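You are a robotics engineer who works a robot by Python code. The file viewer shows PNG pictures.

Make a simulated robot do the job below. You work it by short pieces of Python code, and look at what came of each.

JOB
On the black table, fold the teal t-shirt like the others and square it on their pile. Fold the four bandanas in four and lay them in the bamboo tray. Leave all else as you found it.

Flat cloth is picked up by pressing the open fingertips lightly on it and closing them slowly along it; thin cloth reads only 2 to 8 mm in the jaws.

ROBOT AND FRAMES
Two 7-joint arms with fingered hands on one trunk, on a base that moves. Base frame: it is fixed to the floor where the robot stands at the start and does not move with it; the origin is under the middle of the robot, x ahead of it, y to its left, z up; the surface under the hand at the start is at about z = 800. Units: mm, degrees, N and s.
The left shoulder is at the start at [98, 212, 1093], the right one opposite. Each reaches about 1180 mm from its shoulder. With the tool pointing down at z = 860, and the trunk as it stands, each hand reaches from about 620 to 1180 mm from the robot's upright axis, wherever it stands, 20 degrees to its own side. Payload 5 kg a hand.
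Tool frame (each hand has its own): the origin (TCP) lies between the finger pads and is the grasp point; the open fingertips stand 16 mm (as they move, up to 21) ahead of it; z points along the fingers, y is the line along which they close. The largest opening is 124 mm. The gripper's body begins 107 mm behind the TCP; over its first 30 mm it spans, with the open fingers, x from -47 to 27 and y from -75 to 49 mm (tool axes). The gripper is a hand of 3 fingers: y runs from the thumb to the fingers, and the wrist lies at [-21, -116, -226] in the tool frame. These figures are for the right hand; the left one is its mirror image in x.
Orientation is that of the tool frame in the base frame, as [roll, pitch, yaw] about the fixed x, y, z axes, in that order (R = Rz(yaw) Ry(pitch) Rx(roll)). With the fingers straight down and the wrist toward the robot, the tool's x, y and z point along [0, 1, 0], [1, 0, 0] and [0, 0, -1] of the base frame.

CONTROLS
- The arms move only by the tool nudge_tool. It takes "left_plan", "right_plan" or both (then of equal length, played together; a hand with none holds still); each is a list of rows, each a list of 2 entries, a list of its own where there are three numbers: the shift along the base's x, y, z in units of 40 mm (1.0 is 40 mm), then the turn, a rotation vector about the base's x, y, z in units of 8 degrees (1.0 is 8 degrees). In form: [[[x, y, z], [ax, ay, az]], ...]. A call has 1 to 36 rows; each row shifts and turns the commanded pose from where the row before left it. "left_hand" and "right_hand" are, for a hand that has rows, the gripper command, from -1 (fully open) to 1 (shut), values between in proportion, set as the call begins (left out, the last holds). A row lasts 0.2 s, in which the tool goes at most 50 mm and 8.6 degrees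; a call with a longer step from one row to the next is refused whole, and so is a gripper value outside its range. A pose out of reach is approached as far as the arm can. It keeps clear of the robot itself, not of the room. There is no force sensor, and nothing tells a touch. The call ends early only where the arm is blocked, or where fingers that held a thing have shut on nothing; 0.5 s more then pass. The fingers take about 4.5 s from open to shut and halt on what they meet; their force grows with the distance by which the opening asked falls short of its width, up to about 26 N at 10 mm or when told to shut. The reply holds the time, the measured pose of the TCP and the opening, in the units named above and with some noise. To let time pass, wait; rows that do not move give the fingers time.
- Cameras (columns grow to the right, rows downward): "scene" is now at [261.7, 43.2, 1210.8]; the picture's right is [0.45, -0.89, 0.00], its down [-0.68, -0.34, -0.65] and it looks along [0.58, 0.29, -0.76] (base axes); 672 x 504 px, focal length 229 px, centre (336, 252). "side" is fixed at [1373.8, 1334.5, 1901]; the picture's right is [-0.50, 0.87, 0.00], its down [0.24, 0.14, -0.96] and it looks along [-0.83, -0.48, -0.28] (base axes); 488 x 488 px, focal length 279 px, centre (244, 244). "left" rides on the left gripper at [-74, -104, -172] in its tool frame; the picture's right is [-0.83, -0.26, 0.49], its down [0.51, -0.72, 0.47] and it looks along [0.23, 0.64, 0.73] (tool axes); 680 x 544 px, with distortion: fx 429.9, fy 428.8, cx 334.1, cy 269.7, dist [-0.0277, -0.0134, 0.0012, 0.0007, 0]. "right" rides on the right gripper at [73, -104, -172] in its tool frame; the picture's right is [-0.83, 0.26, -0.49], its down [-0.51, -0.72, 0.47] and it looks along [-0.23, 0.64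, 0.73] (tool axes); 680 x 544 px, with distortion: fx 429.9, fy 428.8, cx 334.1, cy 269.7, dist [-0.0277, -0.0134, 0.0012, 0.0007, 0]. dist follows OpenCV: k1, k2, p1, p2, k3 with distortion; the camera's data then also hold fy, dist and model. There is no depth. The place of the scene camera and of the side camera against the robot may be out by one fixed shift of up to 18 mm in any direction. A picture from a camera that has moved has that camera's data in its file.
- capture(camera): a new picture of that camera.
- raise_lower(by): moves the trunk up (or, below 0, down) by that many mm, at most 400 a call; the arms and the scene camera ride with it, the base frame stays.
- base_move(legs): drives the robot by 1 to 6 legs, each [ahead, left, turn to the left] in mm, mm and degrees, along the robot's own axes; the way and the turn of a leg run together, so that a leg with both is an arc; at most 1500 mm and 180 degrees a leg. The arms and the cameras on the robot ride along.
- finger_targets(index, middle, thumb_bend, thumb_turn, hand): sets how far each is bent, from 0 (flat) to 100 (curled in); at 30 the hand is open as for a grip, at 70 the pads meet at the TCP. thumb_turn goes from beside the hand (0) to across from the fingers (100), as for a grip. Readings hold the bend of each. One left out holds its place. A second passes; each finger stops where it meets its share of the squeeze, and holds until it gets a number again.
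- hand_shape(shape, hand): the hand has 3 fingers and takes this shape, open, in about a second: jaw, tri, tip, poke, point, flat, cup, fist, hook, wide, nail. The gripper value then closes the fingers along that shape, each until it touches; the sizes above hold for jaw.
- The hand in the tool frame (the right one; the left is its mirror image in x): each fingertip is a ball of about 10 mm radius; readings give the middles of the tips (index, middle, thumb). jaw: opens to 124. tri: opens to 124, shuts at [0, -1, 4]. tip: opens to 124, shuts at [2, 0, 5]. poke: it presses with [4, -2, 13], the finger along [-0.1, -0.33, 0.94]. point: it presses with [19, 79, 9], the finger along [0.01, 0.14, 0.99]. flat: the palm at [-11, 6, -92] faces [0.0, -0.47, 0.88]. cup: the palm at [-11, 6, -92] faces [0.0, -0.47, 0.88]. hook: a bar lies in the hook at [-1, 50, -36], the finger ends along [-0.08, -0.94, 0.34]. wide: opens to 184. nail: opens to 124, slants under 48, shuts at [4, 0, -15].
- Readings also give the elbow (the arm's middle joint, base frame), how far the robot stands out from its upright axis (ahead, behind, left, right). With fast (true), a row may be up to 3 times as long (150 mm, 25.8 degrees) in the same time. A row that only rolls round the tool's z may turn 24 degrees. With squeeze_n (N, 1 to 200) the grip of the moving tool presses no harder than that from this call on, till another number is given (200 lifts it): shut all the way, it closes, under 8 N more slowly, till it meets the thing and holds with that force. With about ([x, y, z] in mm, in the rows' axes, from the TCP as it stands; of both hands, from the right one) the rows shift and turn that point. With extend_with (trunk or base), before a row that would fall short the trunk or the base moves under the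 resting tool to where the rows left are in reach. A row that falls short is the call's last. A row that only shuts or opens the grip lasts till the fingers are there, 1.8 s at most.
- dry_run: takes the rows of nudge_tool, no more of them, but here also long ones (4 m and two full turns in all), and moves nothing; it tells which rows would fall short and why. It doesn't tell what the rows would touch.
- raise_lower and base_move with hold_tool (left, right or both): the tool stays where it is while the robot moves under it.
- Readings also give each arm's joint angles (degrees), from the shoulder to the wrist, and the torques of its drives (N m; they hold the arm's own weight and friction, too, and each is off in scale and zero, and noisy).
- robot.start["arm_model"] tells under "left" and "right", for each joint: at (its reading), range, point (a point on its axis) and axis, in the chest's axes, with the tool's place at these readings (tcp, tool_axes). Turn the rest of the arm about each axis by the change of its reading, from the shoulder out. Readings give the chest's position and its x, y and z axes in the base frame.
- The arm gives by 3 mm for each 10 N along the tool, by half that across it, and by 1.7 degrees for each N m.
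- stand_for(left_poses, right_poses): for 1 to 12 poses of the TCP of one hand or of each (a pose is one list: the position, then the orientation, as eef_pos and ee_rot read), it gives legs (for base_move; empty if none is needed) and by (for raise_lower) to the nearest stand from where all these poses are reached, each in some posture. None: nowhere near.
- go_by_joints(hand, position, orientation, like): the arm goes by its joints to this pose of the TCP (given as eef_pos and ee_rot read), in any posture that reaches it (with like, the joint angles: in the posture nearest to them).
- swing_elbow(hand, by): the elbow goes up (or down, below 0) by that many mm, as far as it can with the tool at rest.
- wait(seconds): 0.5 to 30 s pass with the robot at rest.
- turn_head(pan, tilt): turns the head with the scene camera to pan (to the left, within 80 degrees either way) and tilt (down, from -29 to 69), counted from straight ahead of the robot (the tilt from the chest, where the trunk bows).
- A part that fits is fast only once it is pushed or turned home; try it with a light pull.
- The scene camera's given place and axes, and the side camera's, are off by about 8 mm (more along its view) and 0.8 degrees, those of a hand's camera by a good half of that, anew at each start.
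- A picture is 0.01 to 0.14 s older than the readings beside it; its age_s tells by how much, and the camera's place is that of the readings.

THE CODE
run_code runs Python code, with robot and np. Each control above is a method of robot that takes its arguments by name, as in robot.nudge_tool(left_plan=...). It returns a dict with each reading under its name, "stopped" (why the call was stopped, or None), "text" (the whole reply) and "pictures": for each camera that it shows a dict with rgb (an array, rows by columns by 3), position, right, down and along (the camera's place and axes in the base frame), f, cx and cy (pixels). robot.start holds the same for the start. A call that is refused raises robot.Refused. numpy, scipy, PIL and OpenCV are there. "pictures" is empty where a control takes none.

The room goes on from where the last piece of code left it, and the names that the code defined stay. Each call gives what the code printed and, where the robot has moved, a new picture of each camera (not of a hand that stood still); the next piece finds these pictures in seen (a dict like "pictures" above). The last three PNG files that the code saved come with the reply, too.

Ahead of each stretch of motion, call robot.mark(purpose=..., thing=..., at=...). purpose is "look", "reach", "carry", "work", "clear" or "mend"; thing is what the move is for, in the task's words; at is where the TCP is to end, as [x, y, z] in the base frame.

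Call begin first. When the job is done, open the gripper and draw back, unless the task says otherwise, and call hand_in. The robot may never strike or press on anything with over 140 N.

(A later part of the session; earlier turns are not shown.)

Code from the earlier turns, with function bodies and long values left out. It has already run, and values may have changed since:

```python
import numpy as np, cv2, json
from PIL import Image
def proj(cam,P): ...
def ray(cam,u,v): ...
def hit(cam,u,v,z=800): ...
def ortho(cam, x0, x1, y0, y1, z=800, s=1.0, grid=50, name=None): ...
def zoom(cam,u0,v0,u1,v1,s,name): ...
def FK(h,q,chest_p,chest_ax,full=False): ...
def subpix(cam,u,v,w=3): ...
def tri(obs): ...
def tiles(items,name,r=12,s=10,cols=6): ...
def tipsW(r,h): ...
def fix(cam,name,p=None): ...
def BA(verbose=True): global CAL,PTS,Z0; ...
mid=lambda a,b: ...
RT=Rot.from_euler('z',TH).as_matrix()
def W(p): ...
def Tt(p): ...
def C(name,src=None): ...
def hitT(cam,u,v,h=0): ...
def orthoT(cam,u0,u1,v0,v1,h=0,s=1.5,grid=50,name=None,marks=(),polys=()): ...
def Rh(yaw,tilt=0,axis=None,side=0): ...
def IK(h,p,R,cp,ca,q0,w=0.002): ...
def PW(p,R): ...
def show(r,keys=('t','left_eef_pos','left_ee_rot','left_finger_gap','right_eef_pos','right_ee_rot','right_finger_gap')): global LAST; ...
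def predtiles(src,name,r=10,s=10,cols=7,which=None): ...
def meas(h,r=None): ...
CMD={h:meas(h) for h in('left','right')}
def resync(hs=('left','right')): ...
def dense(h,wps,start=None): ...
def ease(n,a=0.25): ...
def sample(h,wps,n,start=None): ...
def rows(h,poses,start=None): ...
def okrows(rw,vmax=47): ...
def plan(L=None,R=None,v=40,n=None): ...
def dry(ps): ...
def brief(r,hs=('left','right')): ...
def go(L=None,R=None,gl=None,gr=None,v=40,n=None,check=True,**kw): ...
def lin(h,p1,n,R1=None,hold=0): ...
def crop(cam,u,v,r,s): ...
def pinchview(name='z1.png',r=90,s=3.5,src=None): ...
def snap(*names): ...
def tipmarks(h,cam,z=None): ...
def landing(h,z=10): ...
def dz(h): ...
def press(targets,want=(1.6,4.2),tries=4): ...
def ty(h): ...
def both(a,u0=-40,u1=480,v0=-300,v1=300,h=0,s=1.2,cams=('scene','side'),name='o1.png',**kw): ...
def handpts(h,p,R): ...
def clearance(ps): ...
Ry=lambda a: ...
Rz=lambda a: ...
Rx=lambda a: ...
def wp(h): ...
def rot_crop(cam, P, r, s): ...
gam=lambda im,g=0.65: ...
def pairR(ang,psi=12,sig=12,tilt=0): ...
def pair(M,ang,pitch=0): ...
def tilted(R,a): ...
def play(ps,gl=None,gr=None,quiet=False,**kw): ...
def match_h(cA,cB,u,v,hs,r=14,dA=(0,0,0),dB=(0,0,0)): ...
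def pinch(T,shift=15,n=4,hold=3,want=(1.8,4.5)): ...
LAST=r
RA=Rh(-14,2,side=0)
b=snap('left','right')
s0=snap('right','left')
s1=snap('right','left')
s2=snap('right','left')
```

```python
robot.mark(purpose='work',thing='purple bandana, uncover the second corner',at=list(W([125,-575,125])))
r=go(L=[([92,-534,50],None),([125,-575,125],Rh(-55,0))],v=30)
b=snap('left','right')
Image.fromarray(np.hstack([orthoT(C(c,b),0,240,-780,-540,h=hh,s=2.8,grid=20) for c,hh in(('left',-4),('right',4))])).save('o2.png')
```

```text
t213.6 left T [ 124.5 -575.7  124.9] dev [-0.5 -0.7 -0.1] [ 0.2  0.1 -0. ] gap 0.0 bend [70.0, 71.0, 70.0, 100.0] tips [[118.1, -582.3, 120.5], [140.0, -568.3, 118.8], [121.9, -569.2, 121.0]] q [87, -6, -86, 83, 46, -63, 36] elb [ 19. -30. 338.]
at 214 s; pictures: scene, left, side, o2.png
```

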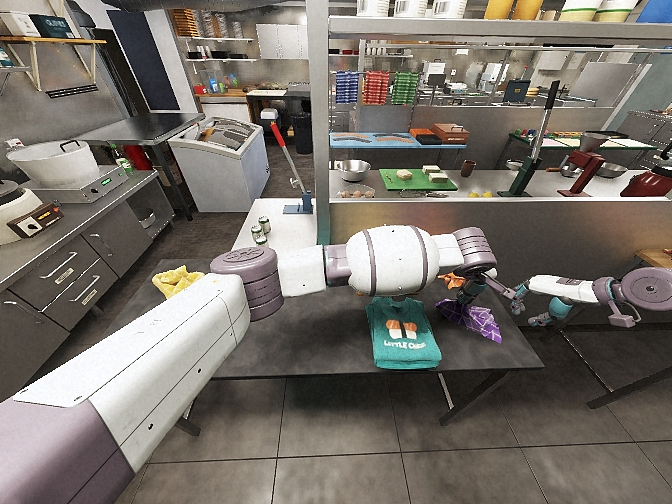

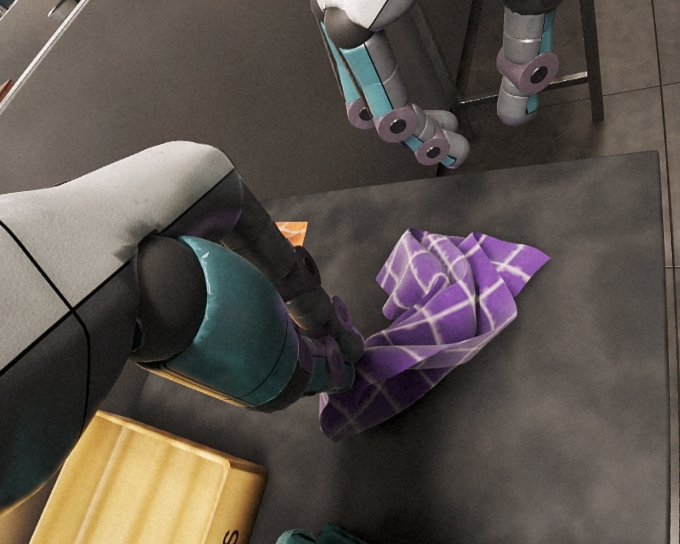

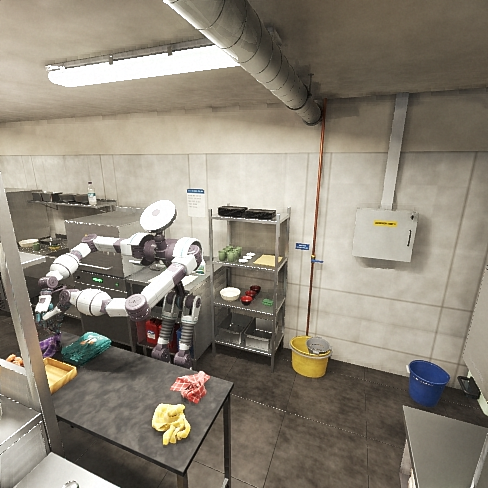

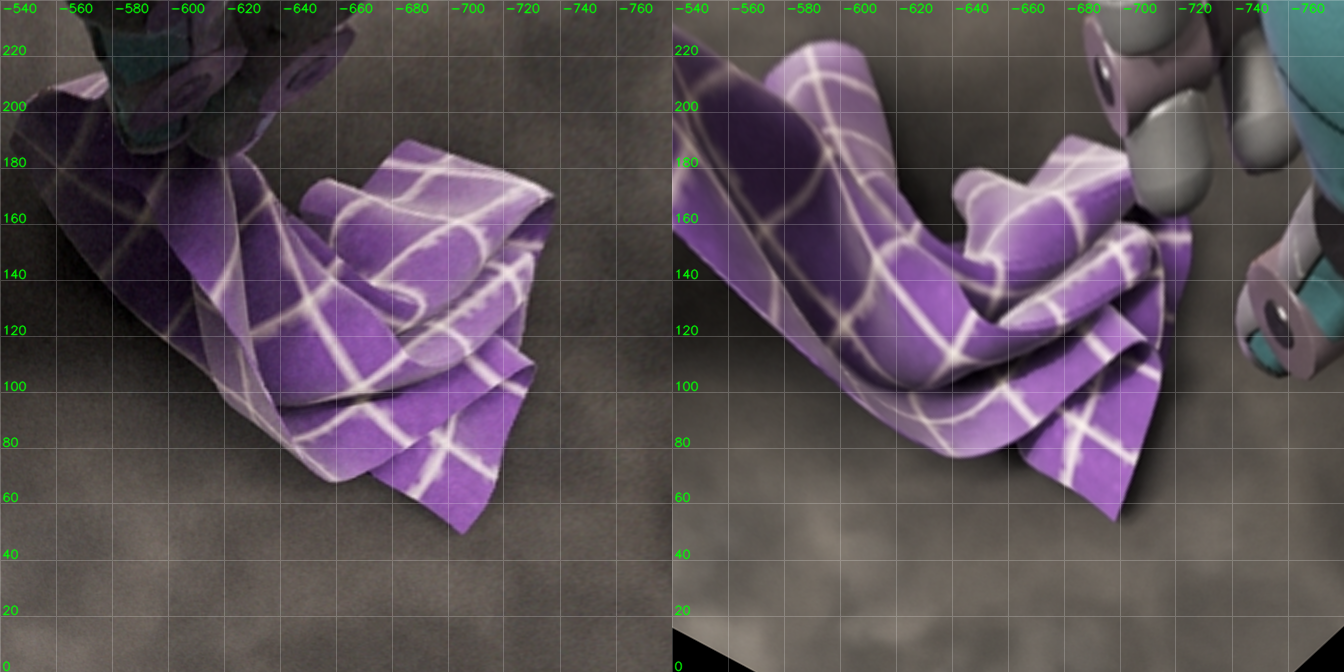

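```python
a=snap()
Image.fromarray(np.hstack([gam(a['left']['rgb']) if False else a['left']['rgb'],a['right']['rgb']])).save('h.png')
Image.fromarray(a['scene']['rgb']).resize((1344,1008),Image.LANCZOS).save('s.png')
im=np.hstack([orthoT(C('scene',a),-30,480,-800,-400,h=0,s=1.6),orthoT(C('right',a),-30,480,-800,-400,h=4,s=1.6)])
Image.fromarray(im).save('o1.png')
```

```text
at 214 s; pictures: h.png, s.png, o1.png
```

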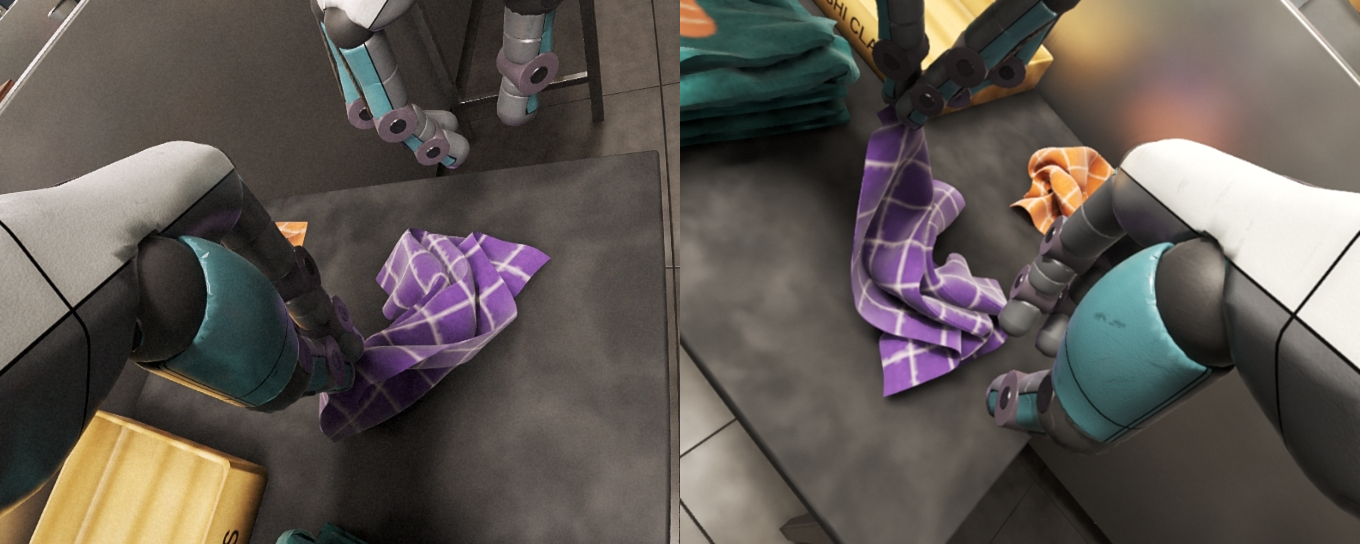

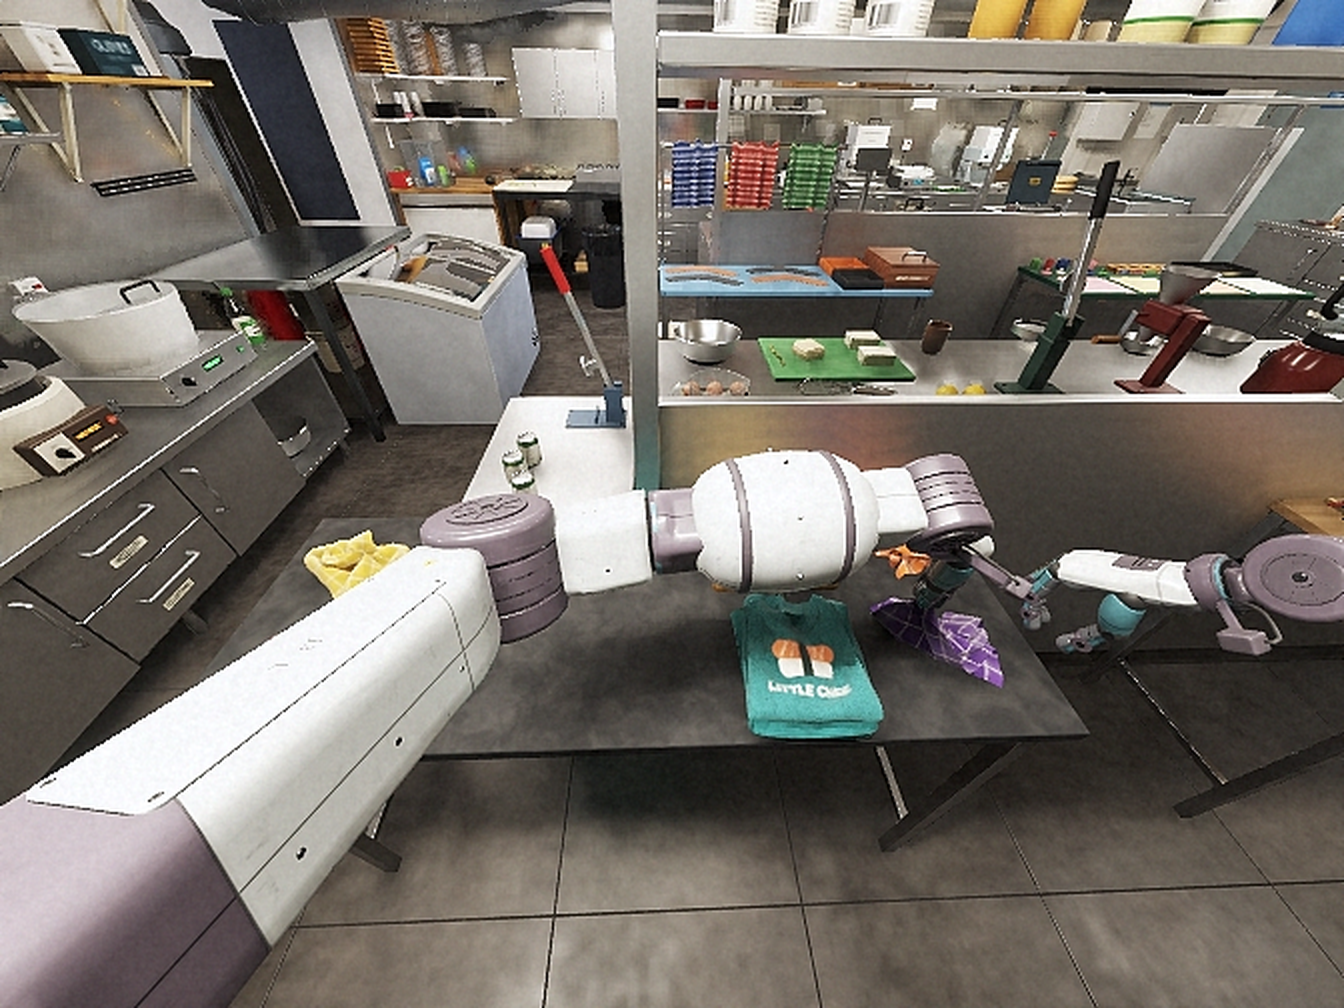

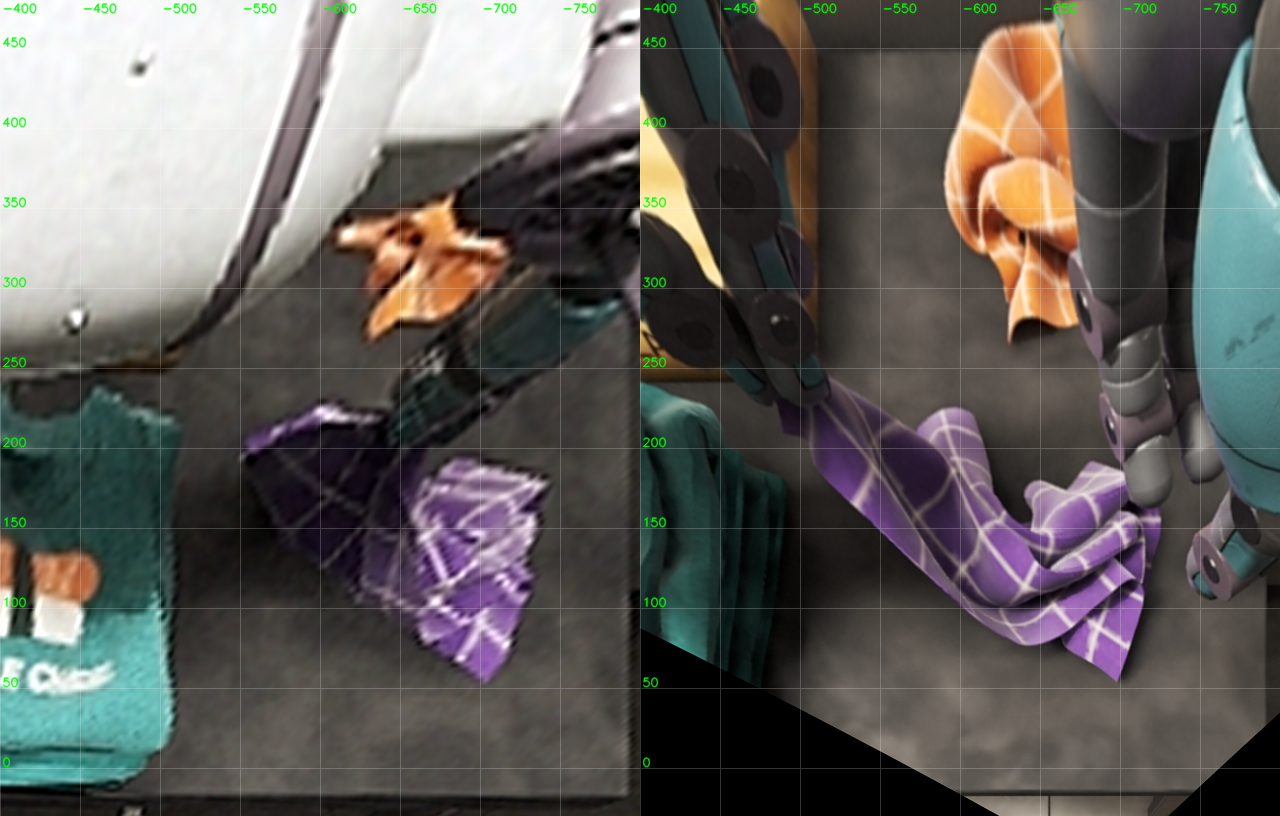

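```python
robot.mark(purpose='reach',thing='purple bandana, second corner',at=list(W(np.array([87,-689,15.]))))
ps=plan([(np.array([135,-603,190.]),Rh(-55,0))],[(np.array([80,-693,62.]),Rh(17,2))],v=22)
print(len(ps['left']),clearance(ps),dry(ps))
assert min(clearance(ps))>10
r=play(ps,None,0.5)
a=snap()
Image.fromarray(np.hstack([a['left']['rgb'],a['right']['rgb']])).save('h.png')
im=np.hstack([orthoT(C('left',a),0,220,-780,-560,h=-4,s=3,grid=20),orthoT(C('right',a),0,220,-780,-560,h=4,s=3,grid=20,marks=landing('right'))])
Image.fromarray(im).save('o1.png')
```

```text
5 [45, 31, 29, 34, 36] every row is in reach
left fingertips at the last pose, as now bent (base frame): [[662.0, -411.0, 987.0], [681.0, -394.0, 987.0], [663.0, -397.0, 988.0]]
right fingertips at the last pose, as now bent (base frame): [[641.0, -484.0, 859.0], [651.0, -506.0, 859.0], [608.0, -509.0, 859.0]]
t215.2 left T [ 135.  -604.4  190.3] dev [ 0.  -1.4  0.3] [0.1 0.2 0.1] gap 0.0 bend [70.0, 71.0, 70.0, 100.0] tips [[128.6, -611.0, 185.9], [150.5, -597.0, 184.2], [132.4, -597.9, 186.4]] q [94, -10, -85, 79, 53, -64, 37] elb [ 32. -59. 394.]
t215.2 right T [  80.4 -692.7   62.4] dev [0.4 0.3 0.4] [ 0.1 -0.2 -0. ] gap 28.3 bend [60.0, 60.0, 61.0, 100.0] tips [[102.6, -677.4, 58.0], [109.0, -700.8, 58.5], [56.3, -700.0, 56.9]] q [103, 93, -114, 110, 74, -23, 7] elb [-408. -849.  497.]
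at 215 s; pictures: scene, right, left, side, h.png, o1.png
```

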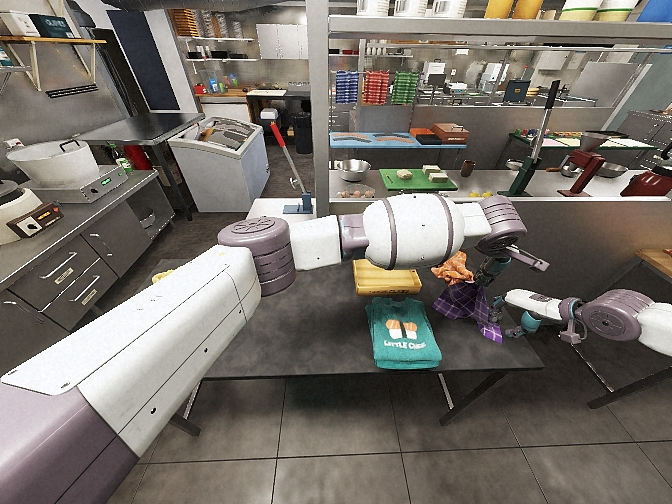

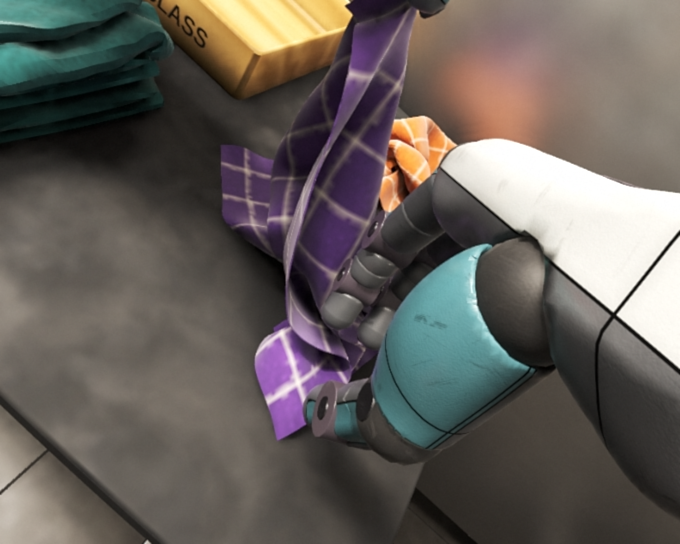

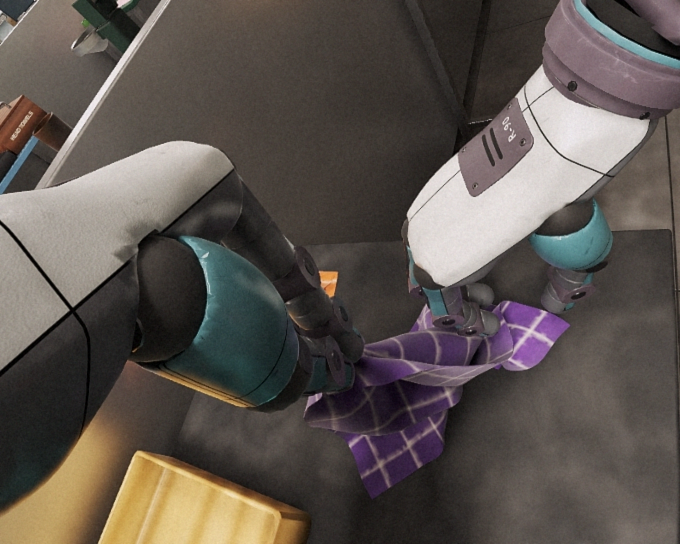

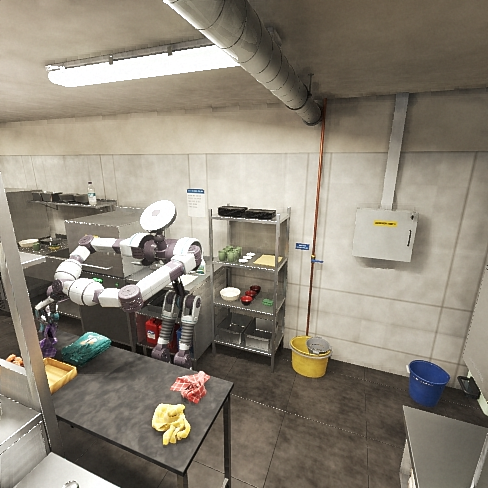

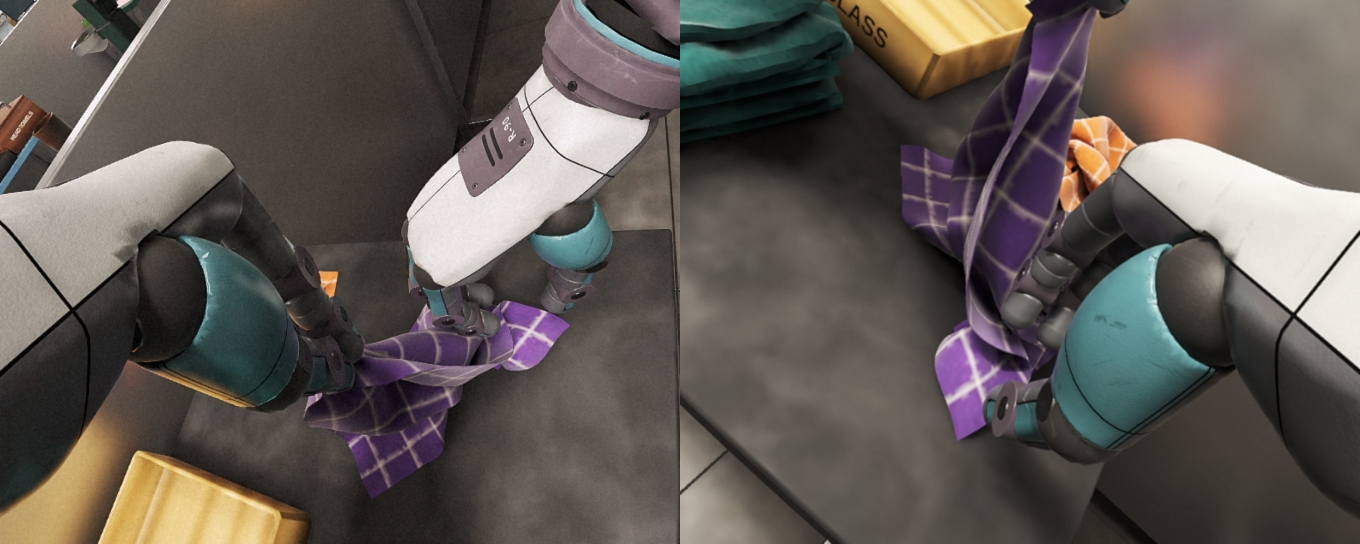

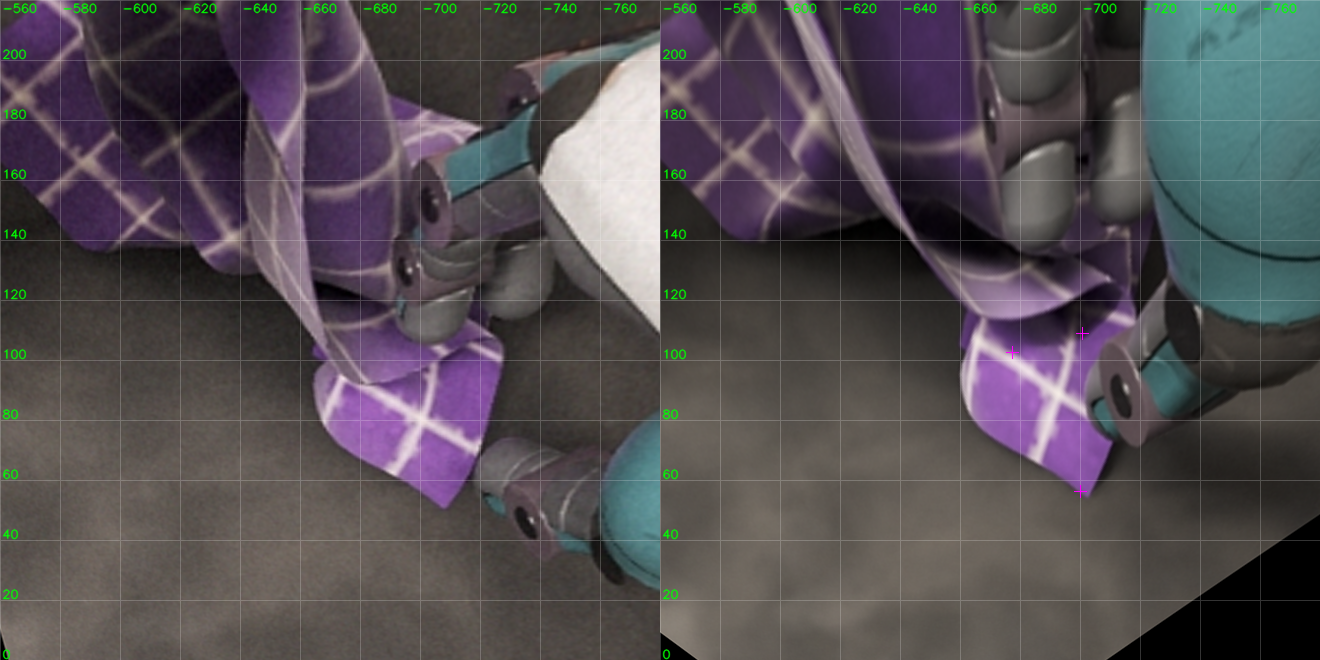

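```python
ps=plan([(np.array([170,-606,198.]),Rh(-55,0))],[(np.array([58,-699,56.]),Rh(17,2)),(np.array([56,-700,34.]),None),(np.array([84,-692,27.]),None)],v=20)
print(len(ps['left']),clearance(ps),dry(ps))
assert min(clearance(ps))>10
r=play(ps)
a=snap()
Image.fromarray(np.hstack([crop(a['left'],470,340,130,2.6),crop(a['right'],315,370,130,2.6)])).save('h.png')
im=np.hstack([orthoT(C('left',a),0,220,-780,-560,h=-4,s=3,grid=20),orthoT(C('right',a),0,220,-780,-560,h=4,s=3,grid=20,marks=landing('right'))])
Image.fromarray(im).save('o1.png')
```

```text
5 [51, 68, 81, 77, 69] every row is in reach
left fingertips at the last pose, as now bent (base frame): [[697.0, -408.0, 995.0], [716.0, -391.0, 995.0], [698.0, -394.0, 996.0]]
right fingertips at the last pose, as now bent (base frame): [[649.0, -480.0, 824.0], [660.0, -502.0, 824.0], [607.0, -509.0, 824.0]]
t217.4 left T [ 169.9 -606.4  198.2] dev [-0.1 -0.4  0.2] [0.1 0.1 0.2] gap 0.0 bend [70.0, 71.0, 70.0, 100.0] tips [[163.5, -613.0, 193.8], [185.4, -598.9, 192.1], [167.3, -599.8, 194.3]] q [98, -10, -87, 74, 58, -59, 34] elb [ 36. -64. 422.]
t217.4 right T [  84.9 -692.1   27.7] dev [ 0.9 -0.1  0.7] [ 0.1 -0.2 -0. ] gap 28.4 bend [60.0, 60.0, 61.0, 100.0] tips [[107.1, -676.8, 23.3], [113.4, -700.1, 23.8], [60.7, -699.4, 22.2]] q [100, 90, -115, 107, 71, -18, 10] elb [-384. -847.  493.]
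at 218 s; pictures: scene, right, left, side, h.png, o1.png
```

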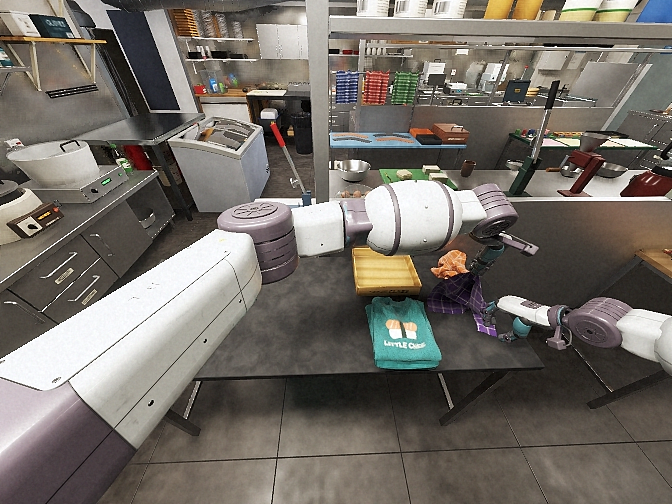

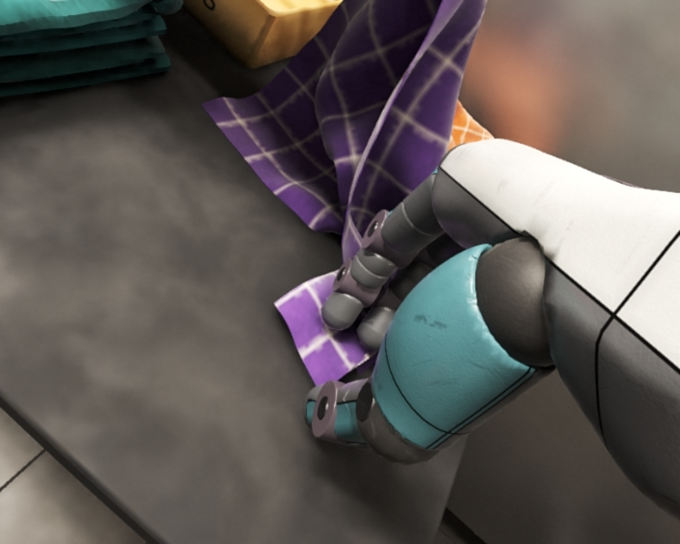

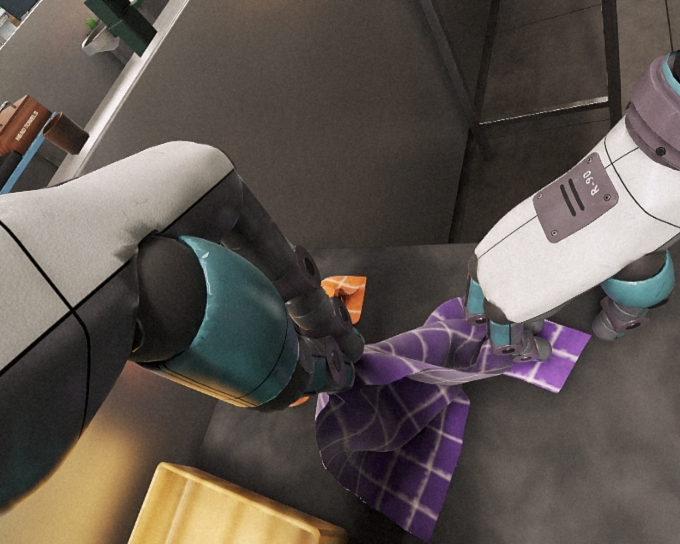

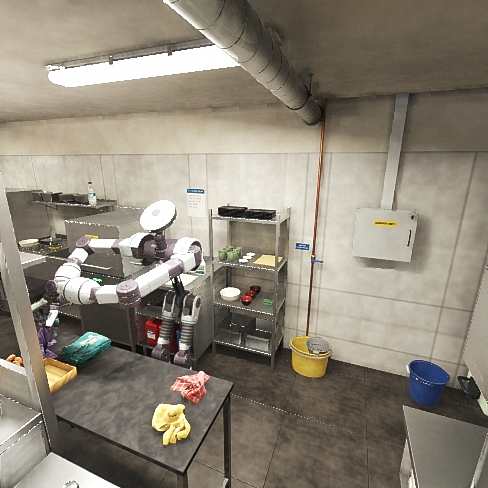

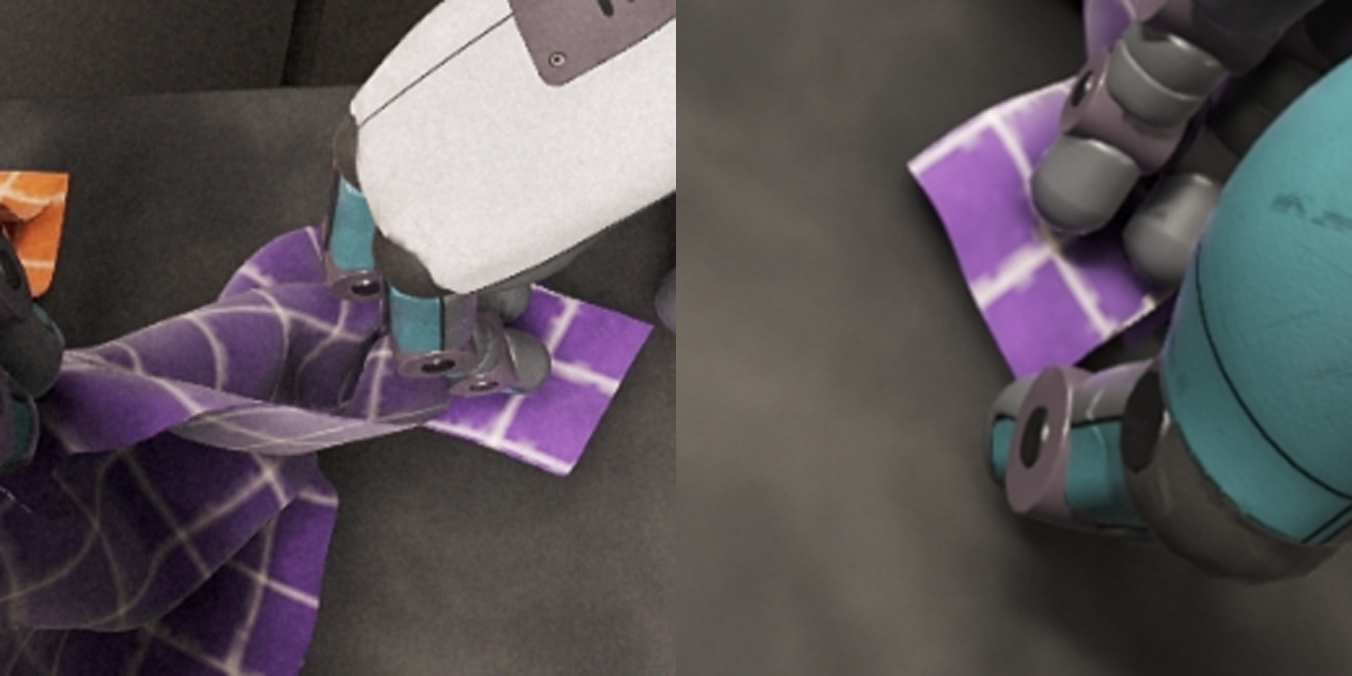

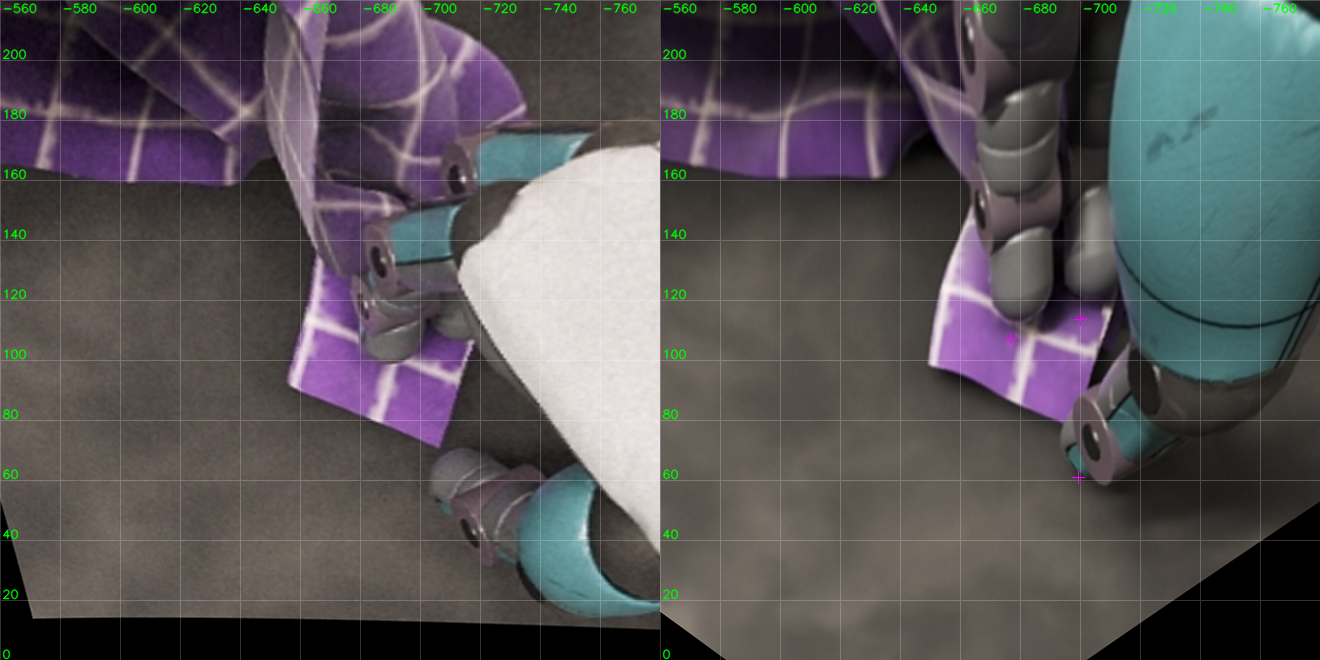

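```python
ps=plan([(np.array([165,-620,335.]),Rh(-55,0))],[(np.array([72,-715,50.]),Rh(17,2,side=10)),(np.array([85,-745,85.]),Rh(25,0,side=42))],v=28)
print(len(ps['left']),clearance(ps),dry(ps))
```

```text
7 [81, 105, 124, 142, 162, 184, 194] every row is in reach
left fingertips at the last pose, as now bent (base frame): [[694.0, -423.0, 1132.0], [713.0, -406.0, 1132.0], [696.0, -409.0, 1133.0]]
right fingertips at the last pose, as now bent (base frame): [[655.0, -529.0, 888.0], [665.0, -544.0, 872.0], [616.0, -563.0, 884.0]]
at 218 s; pictures: scene, side
```

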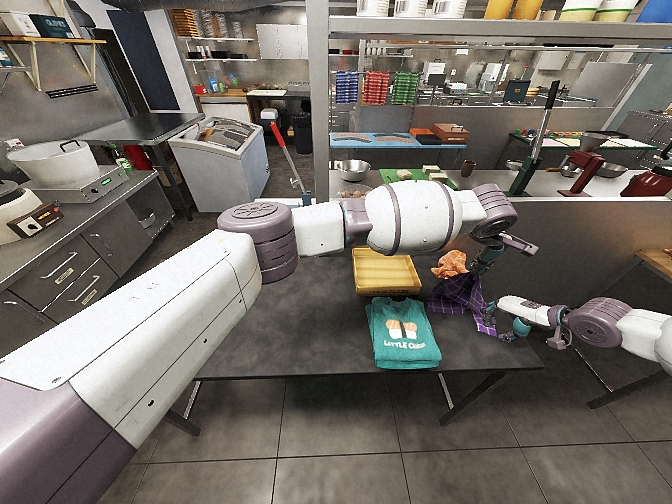

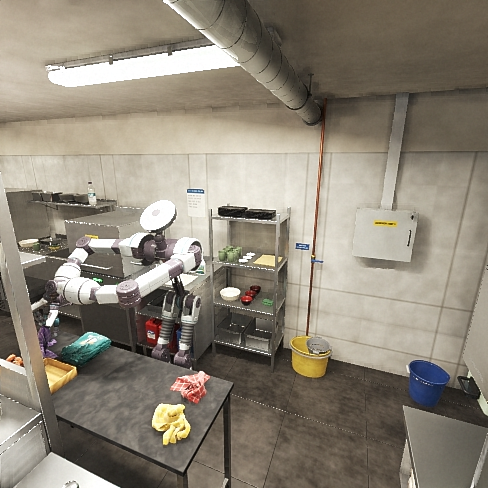

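```python
robot.mark(purpose='reach',thing='purple bandana, second corner (hanging)',at=list(W(np.array([130,-680,70.]))))
r=play(ps)
a=snap()
Image.fromarray(np.hstack([a['left']['rgb'],a['right']['rgb']])).save('h.png')
Image.fromarray(np.hstack([crop(a['scene'],470,280,80,4),crop(a['side'],50,330,60,5.333)[:640,:640]])).save('s.png')
```

```text
t220.1 left T [ 164.8 -620.9  335.2] dev [-0.2 -0.9  0.2] [0.  0.1 0.2] gap 0.0 bend [70.0, 71.0, 70.0, 100.0] tips [[158.4, -627.5, 330.8], [180.3, -613.4, 329.1], [162.1, -614.3, 331.3]] q [112, -12, -87, 73, 71, -62, 34] elb [ 41. -78. 534.]
t220.1 right T [  85.8 -745.4   85.1] dev [ 0.8 -0.4  0.1] [ 0.1  0.1 -0.1] gap 28.4 bend [60.0, 60.0, 61.0, 100.0] tips [[104.8, -725.9, 86.6], [111.9, -742.8, 70.7], [61.4, -753.4, 81.9]] q [99, 80, -115, 71, 164, -63, -57] elb [-305. -834.  477.]
at 221 s; pictures: scene, right, left, side, h.png, s.png
```

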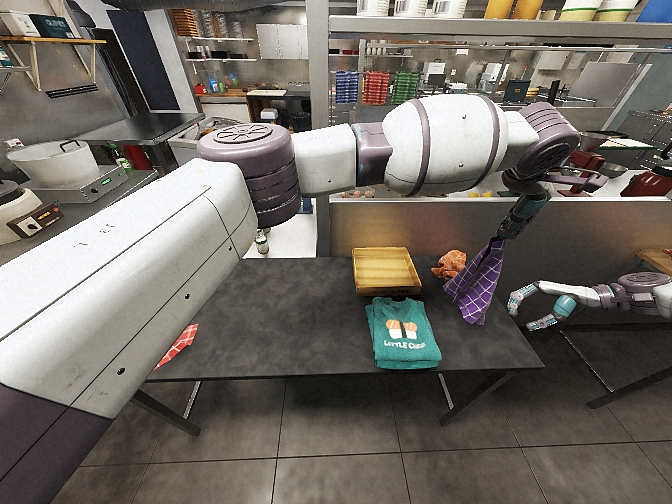

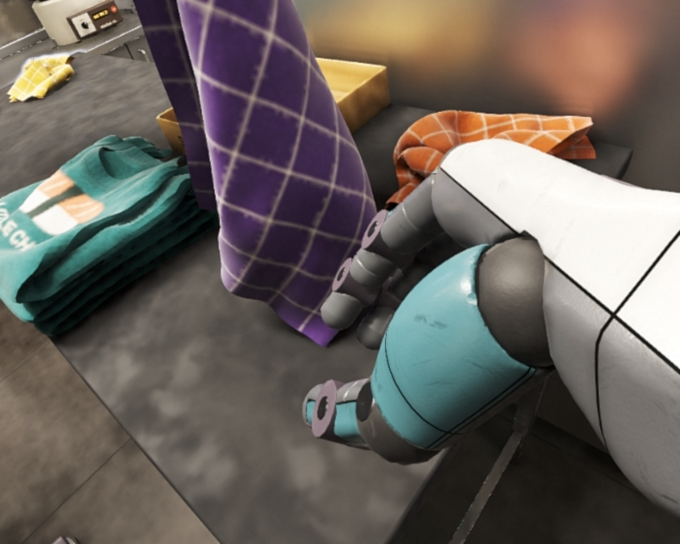

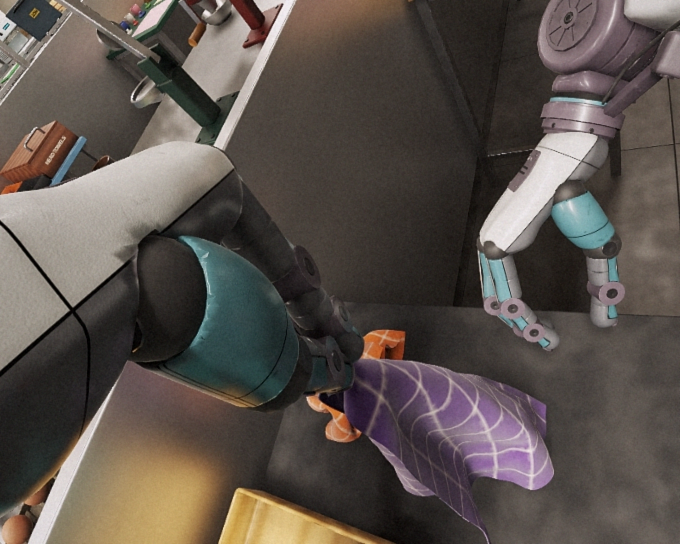

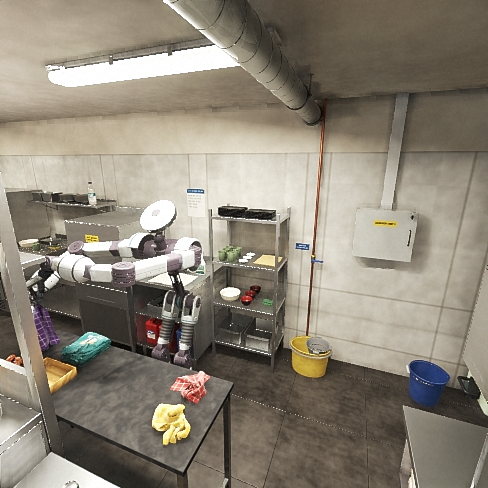

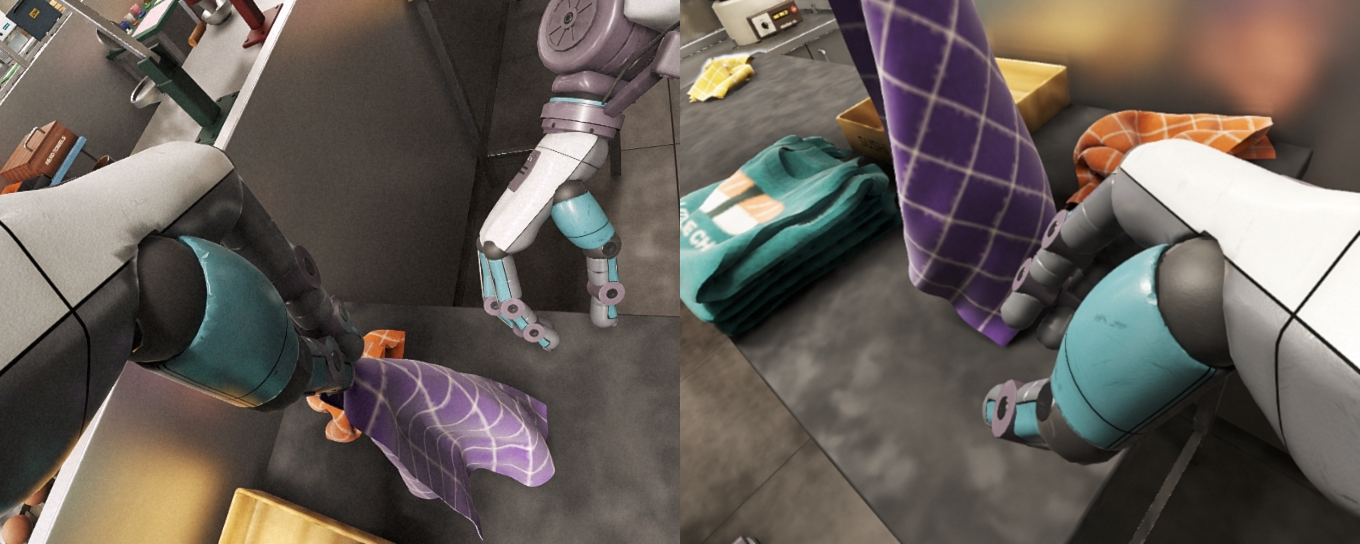

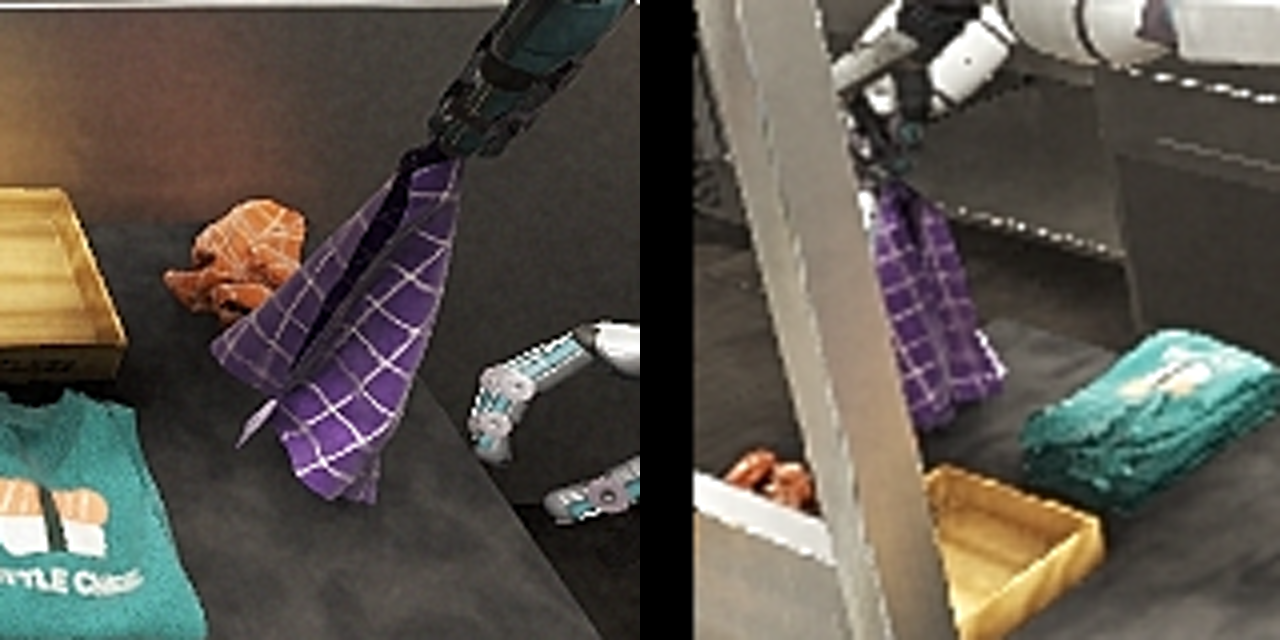

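```python
a=snap()
cl,cr,cs,cd=[C(n,a) for n in('left','right','scene','side')]
Image.fromarray(np.hstack([crop(a['left'],450,450,110,3),crop(a['scene'],470,285,55,6)])).save('h.png')
X,e=tri([(cl,482,541),(cs,449.3,311.3)]);print('D',Tt(X).round(0),e)
X,e=tri([(cl,547,404),(cr,326,346),(cs,483.7,325.5)]);print('C',Tt(X).round(0),e)
print([(j['range']) for j in robot.start['arm_model']['left']['joints']] if 'joints' in robot.start['arm_model']['left'] else robot.start['arm_model']['left'])
```

```text
D [ 138. -552.   62.] [np.float64(7.0), np.float64(7.0)]
C [ 114. -686.    4.] [np.float64(4.8), np.float64(3.7), np.float64(3.3)]
{'at': [42.29, 57.77, 19.04, 135.64, 60.21, -99.53, 29.21], 'range': [[-66.0, 170.0], [-23.0, 147.0], [-147.0, 147.0], [2.0, 144.0], [-164.0, 164.0], [-115.0, 115.0], [-172.0, 172.0]], 'point': [[20.0, 127.9, 0.0], [20.0, 211.7, 0.0], [71.5, 333.1, -56.6], [210.1, 622.6, -158.6], [246.8, 580.1, -24.0], [277.6, 435.0, 237.1], [330.0, 435.0, 220.4]], 'axis': [[0.0, -1.0, 0.0], [0.7397, 0.0, 0.6729], [-0.3589, -0.8459, 0.3946], [0.7793, -0.5042, -0.372], [-0.1026, 0.4831, -0.8695], [-0.1492, -0.8717, -0.4667], [-0.9529, 0.0008, 0.3032]], 'slides': [False, False, False, False, False, False, False], 'tcp': [502.5, 413.6, 120.1], 'tool_axes': [[0.0014, 1.0, 0.0019], [0.8156, -0.0023, 0.5786], [0.5786, 0.0008, -0.8156]]}
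at 223 s; pictures: h.png
```

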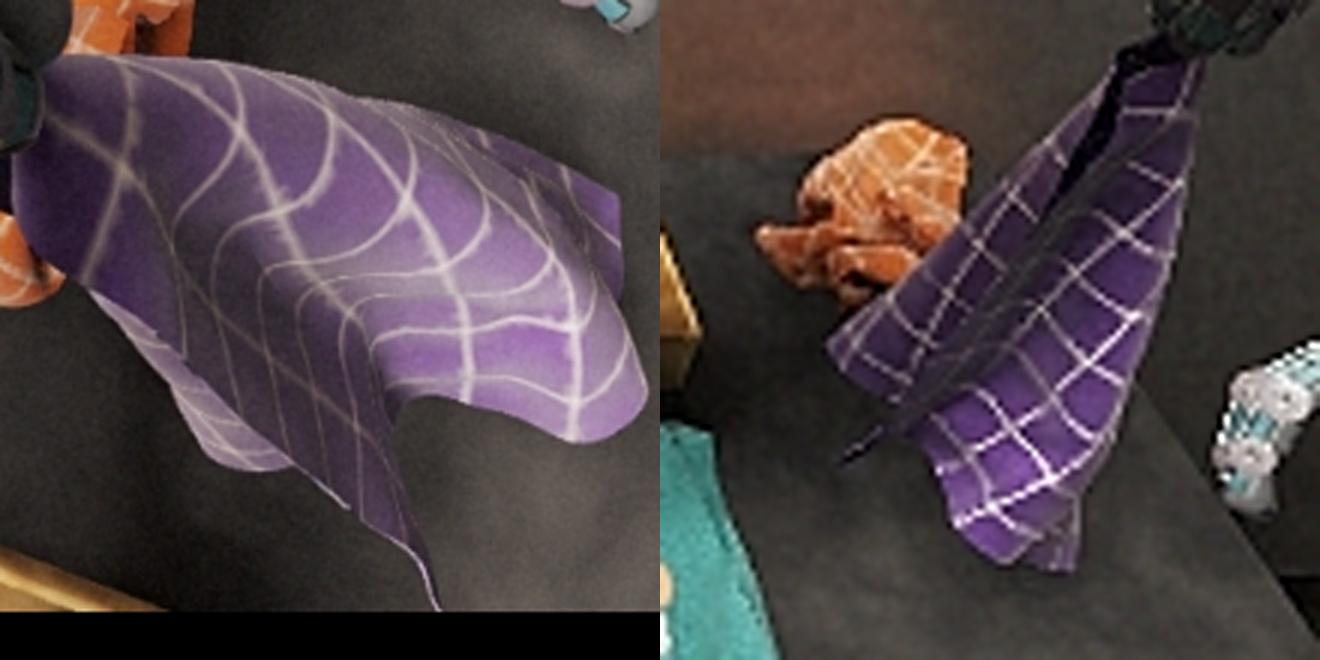

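```python
def ikT(h,p,R,q0=None,cp=None,ca=None):
    q0=np.array(LAST[h+'_joint angles'],float) if q0 is None else q0
    return IK(h,W(p),RT@R,LAST['chest position'] if cp is None else cp,LAST['chest axes'] if ca is None else ca,q0)
def track(h,wps,n=12,q0=None,start=None):
    q=np.array(LAST[h+'_joint angles'],float) if q0 is None else q0;worst=0;mm=999
    for p,R in sample(h,wps,n,start):
        q,e,m=ikT(h,p,R,q);worst=max(worst,e);mm=min(mm,m.min())
    return q,worst,mm
for v in (-120,0,100):
  for yaw in (20,45,70,90):
    q,e,m=track('left',[(np.array([165,-500,425.]),Rh(-50)),(np.array([160,-280,425.]),Rh(-20)),(np.array([150,v,345.]),Rh(yaw))])
    print('L',v,yaw,q.round(0),round(e,1),round(m))
for v in (-180,-60,40):
  for yaw,sd in ((-45,30),(-20,30),(-70,30),(0,30)):
    q,e,m=track('right',[(np.array([50,-600,170.]),Rh(15,0,side=25)),(np.array([30,-330,170.]),Rh(0,0,side=25)),(np.array([90,v,70.]),Rh(yaw,0,side=sd))])
    print('R',v,yaw,q.round(0),round(e,1),round(m))
```

```text
L -120 20 [122.  35. -96. 124.  64. -97. 107.] 0.0 13
L -120 45 [ 133.   27. -108.  118.   78. -100.  133.] 0.0 13
L -120 70 [ 139.   19. -116.  111.   95. -100.  153.] 0.0 14
L -120 90 [ 152.    7. -134.  104.  118.  -87.  160.] 0.0 12
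L 0 20 [122.  51. -96. 129.  62. -93.  97.] 0.0 13
L 0 45 [ 132.   42. -108.  125.   72. -100.  124.] 0.0 13
L 0 70 [ 141.   33. -119.  118.   88. -100.  146.] 0.0 14
L 0 90 [ 150.   23. -133.  112.  106.  -93.  159.] 0.0 13
L 100 20 [122.  64. -96. 130.  61. -88.  86.] 0.0 13
L 100 45 [ 129.   56. -105.  127.   66. -100.  113.] 0.0 13
L 100 70 [ 143.   45. -123.  121.   82. -100.  138.] 0.0 14
L 100 90 [ 147.   38. -129.  115.   95. -100.  154.] 0.0 14
R -180 -45 [  46.   33.  -63.  130.   -6. -100.  119.] 0.0 0
R -180 -20 [ 49.  44. -63. 131.   7. -76. 104.] 0.0 2
R -180 -70 [  83.   28. -101.  124.   24. -115.  172.] 8.6 0
R -180 0 [ 53.  49. -63. 127.  22. -57.  86.] 0.0 2
R -60 -45 [  87.   20. -105.  121.   18. -104.  158.] 0.8 0
R -60 -20 [ 53.  28. -69. 124.   2. -85. 106.] 0.0 1
R -60 -70 [  83.   15.  -99.  114.   27. -115.  172.] 22.7 0
R -60 0 [ 57.  34. -68. 123.  16. -67.  90.] 0.0 2
R 40 -45 [  34.   -3.  -56.  111.  -33. -100.  100.] 0.0 0
R 40 -20 [ 58.  17. -75. 116.   0. -89. 110.] 0.0 1
R 40 -70 [  84.    3.  -99.  103.   30. -115.  172.] 25.9 0
R 40 0 [ 60.  22. -73. 117.  12. -72.  94.] 0.0 2
at 223 s; pictures: none, as the robot has not moved
```

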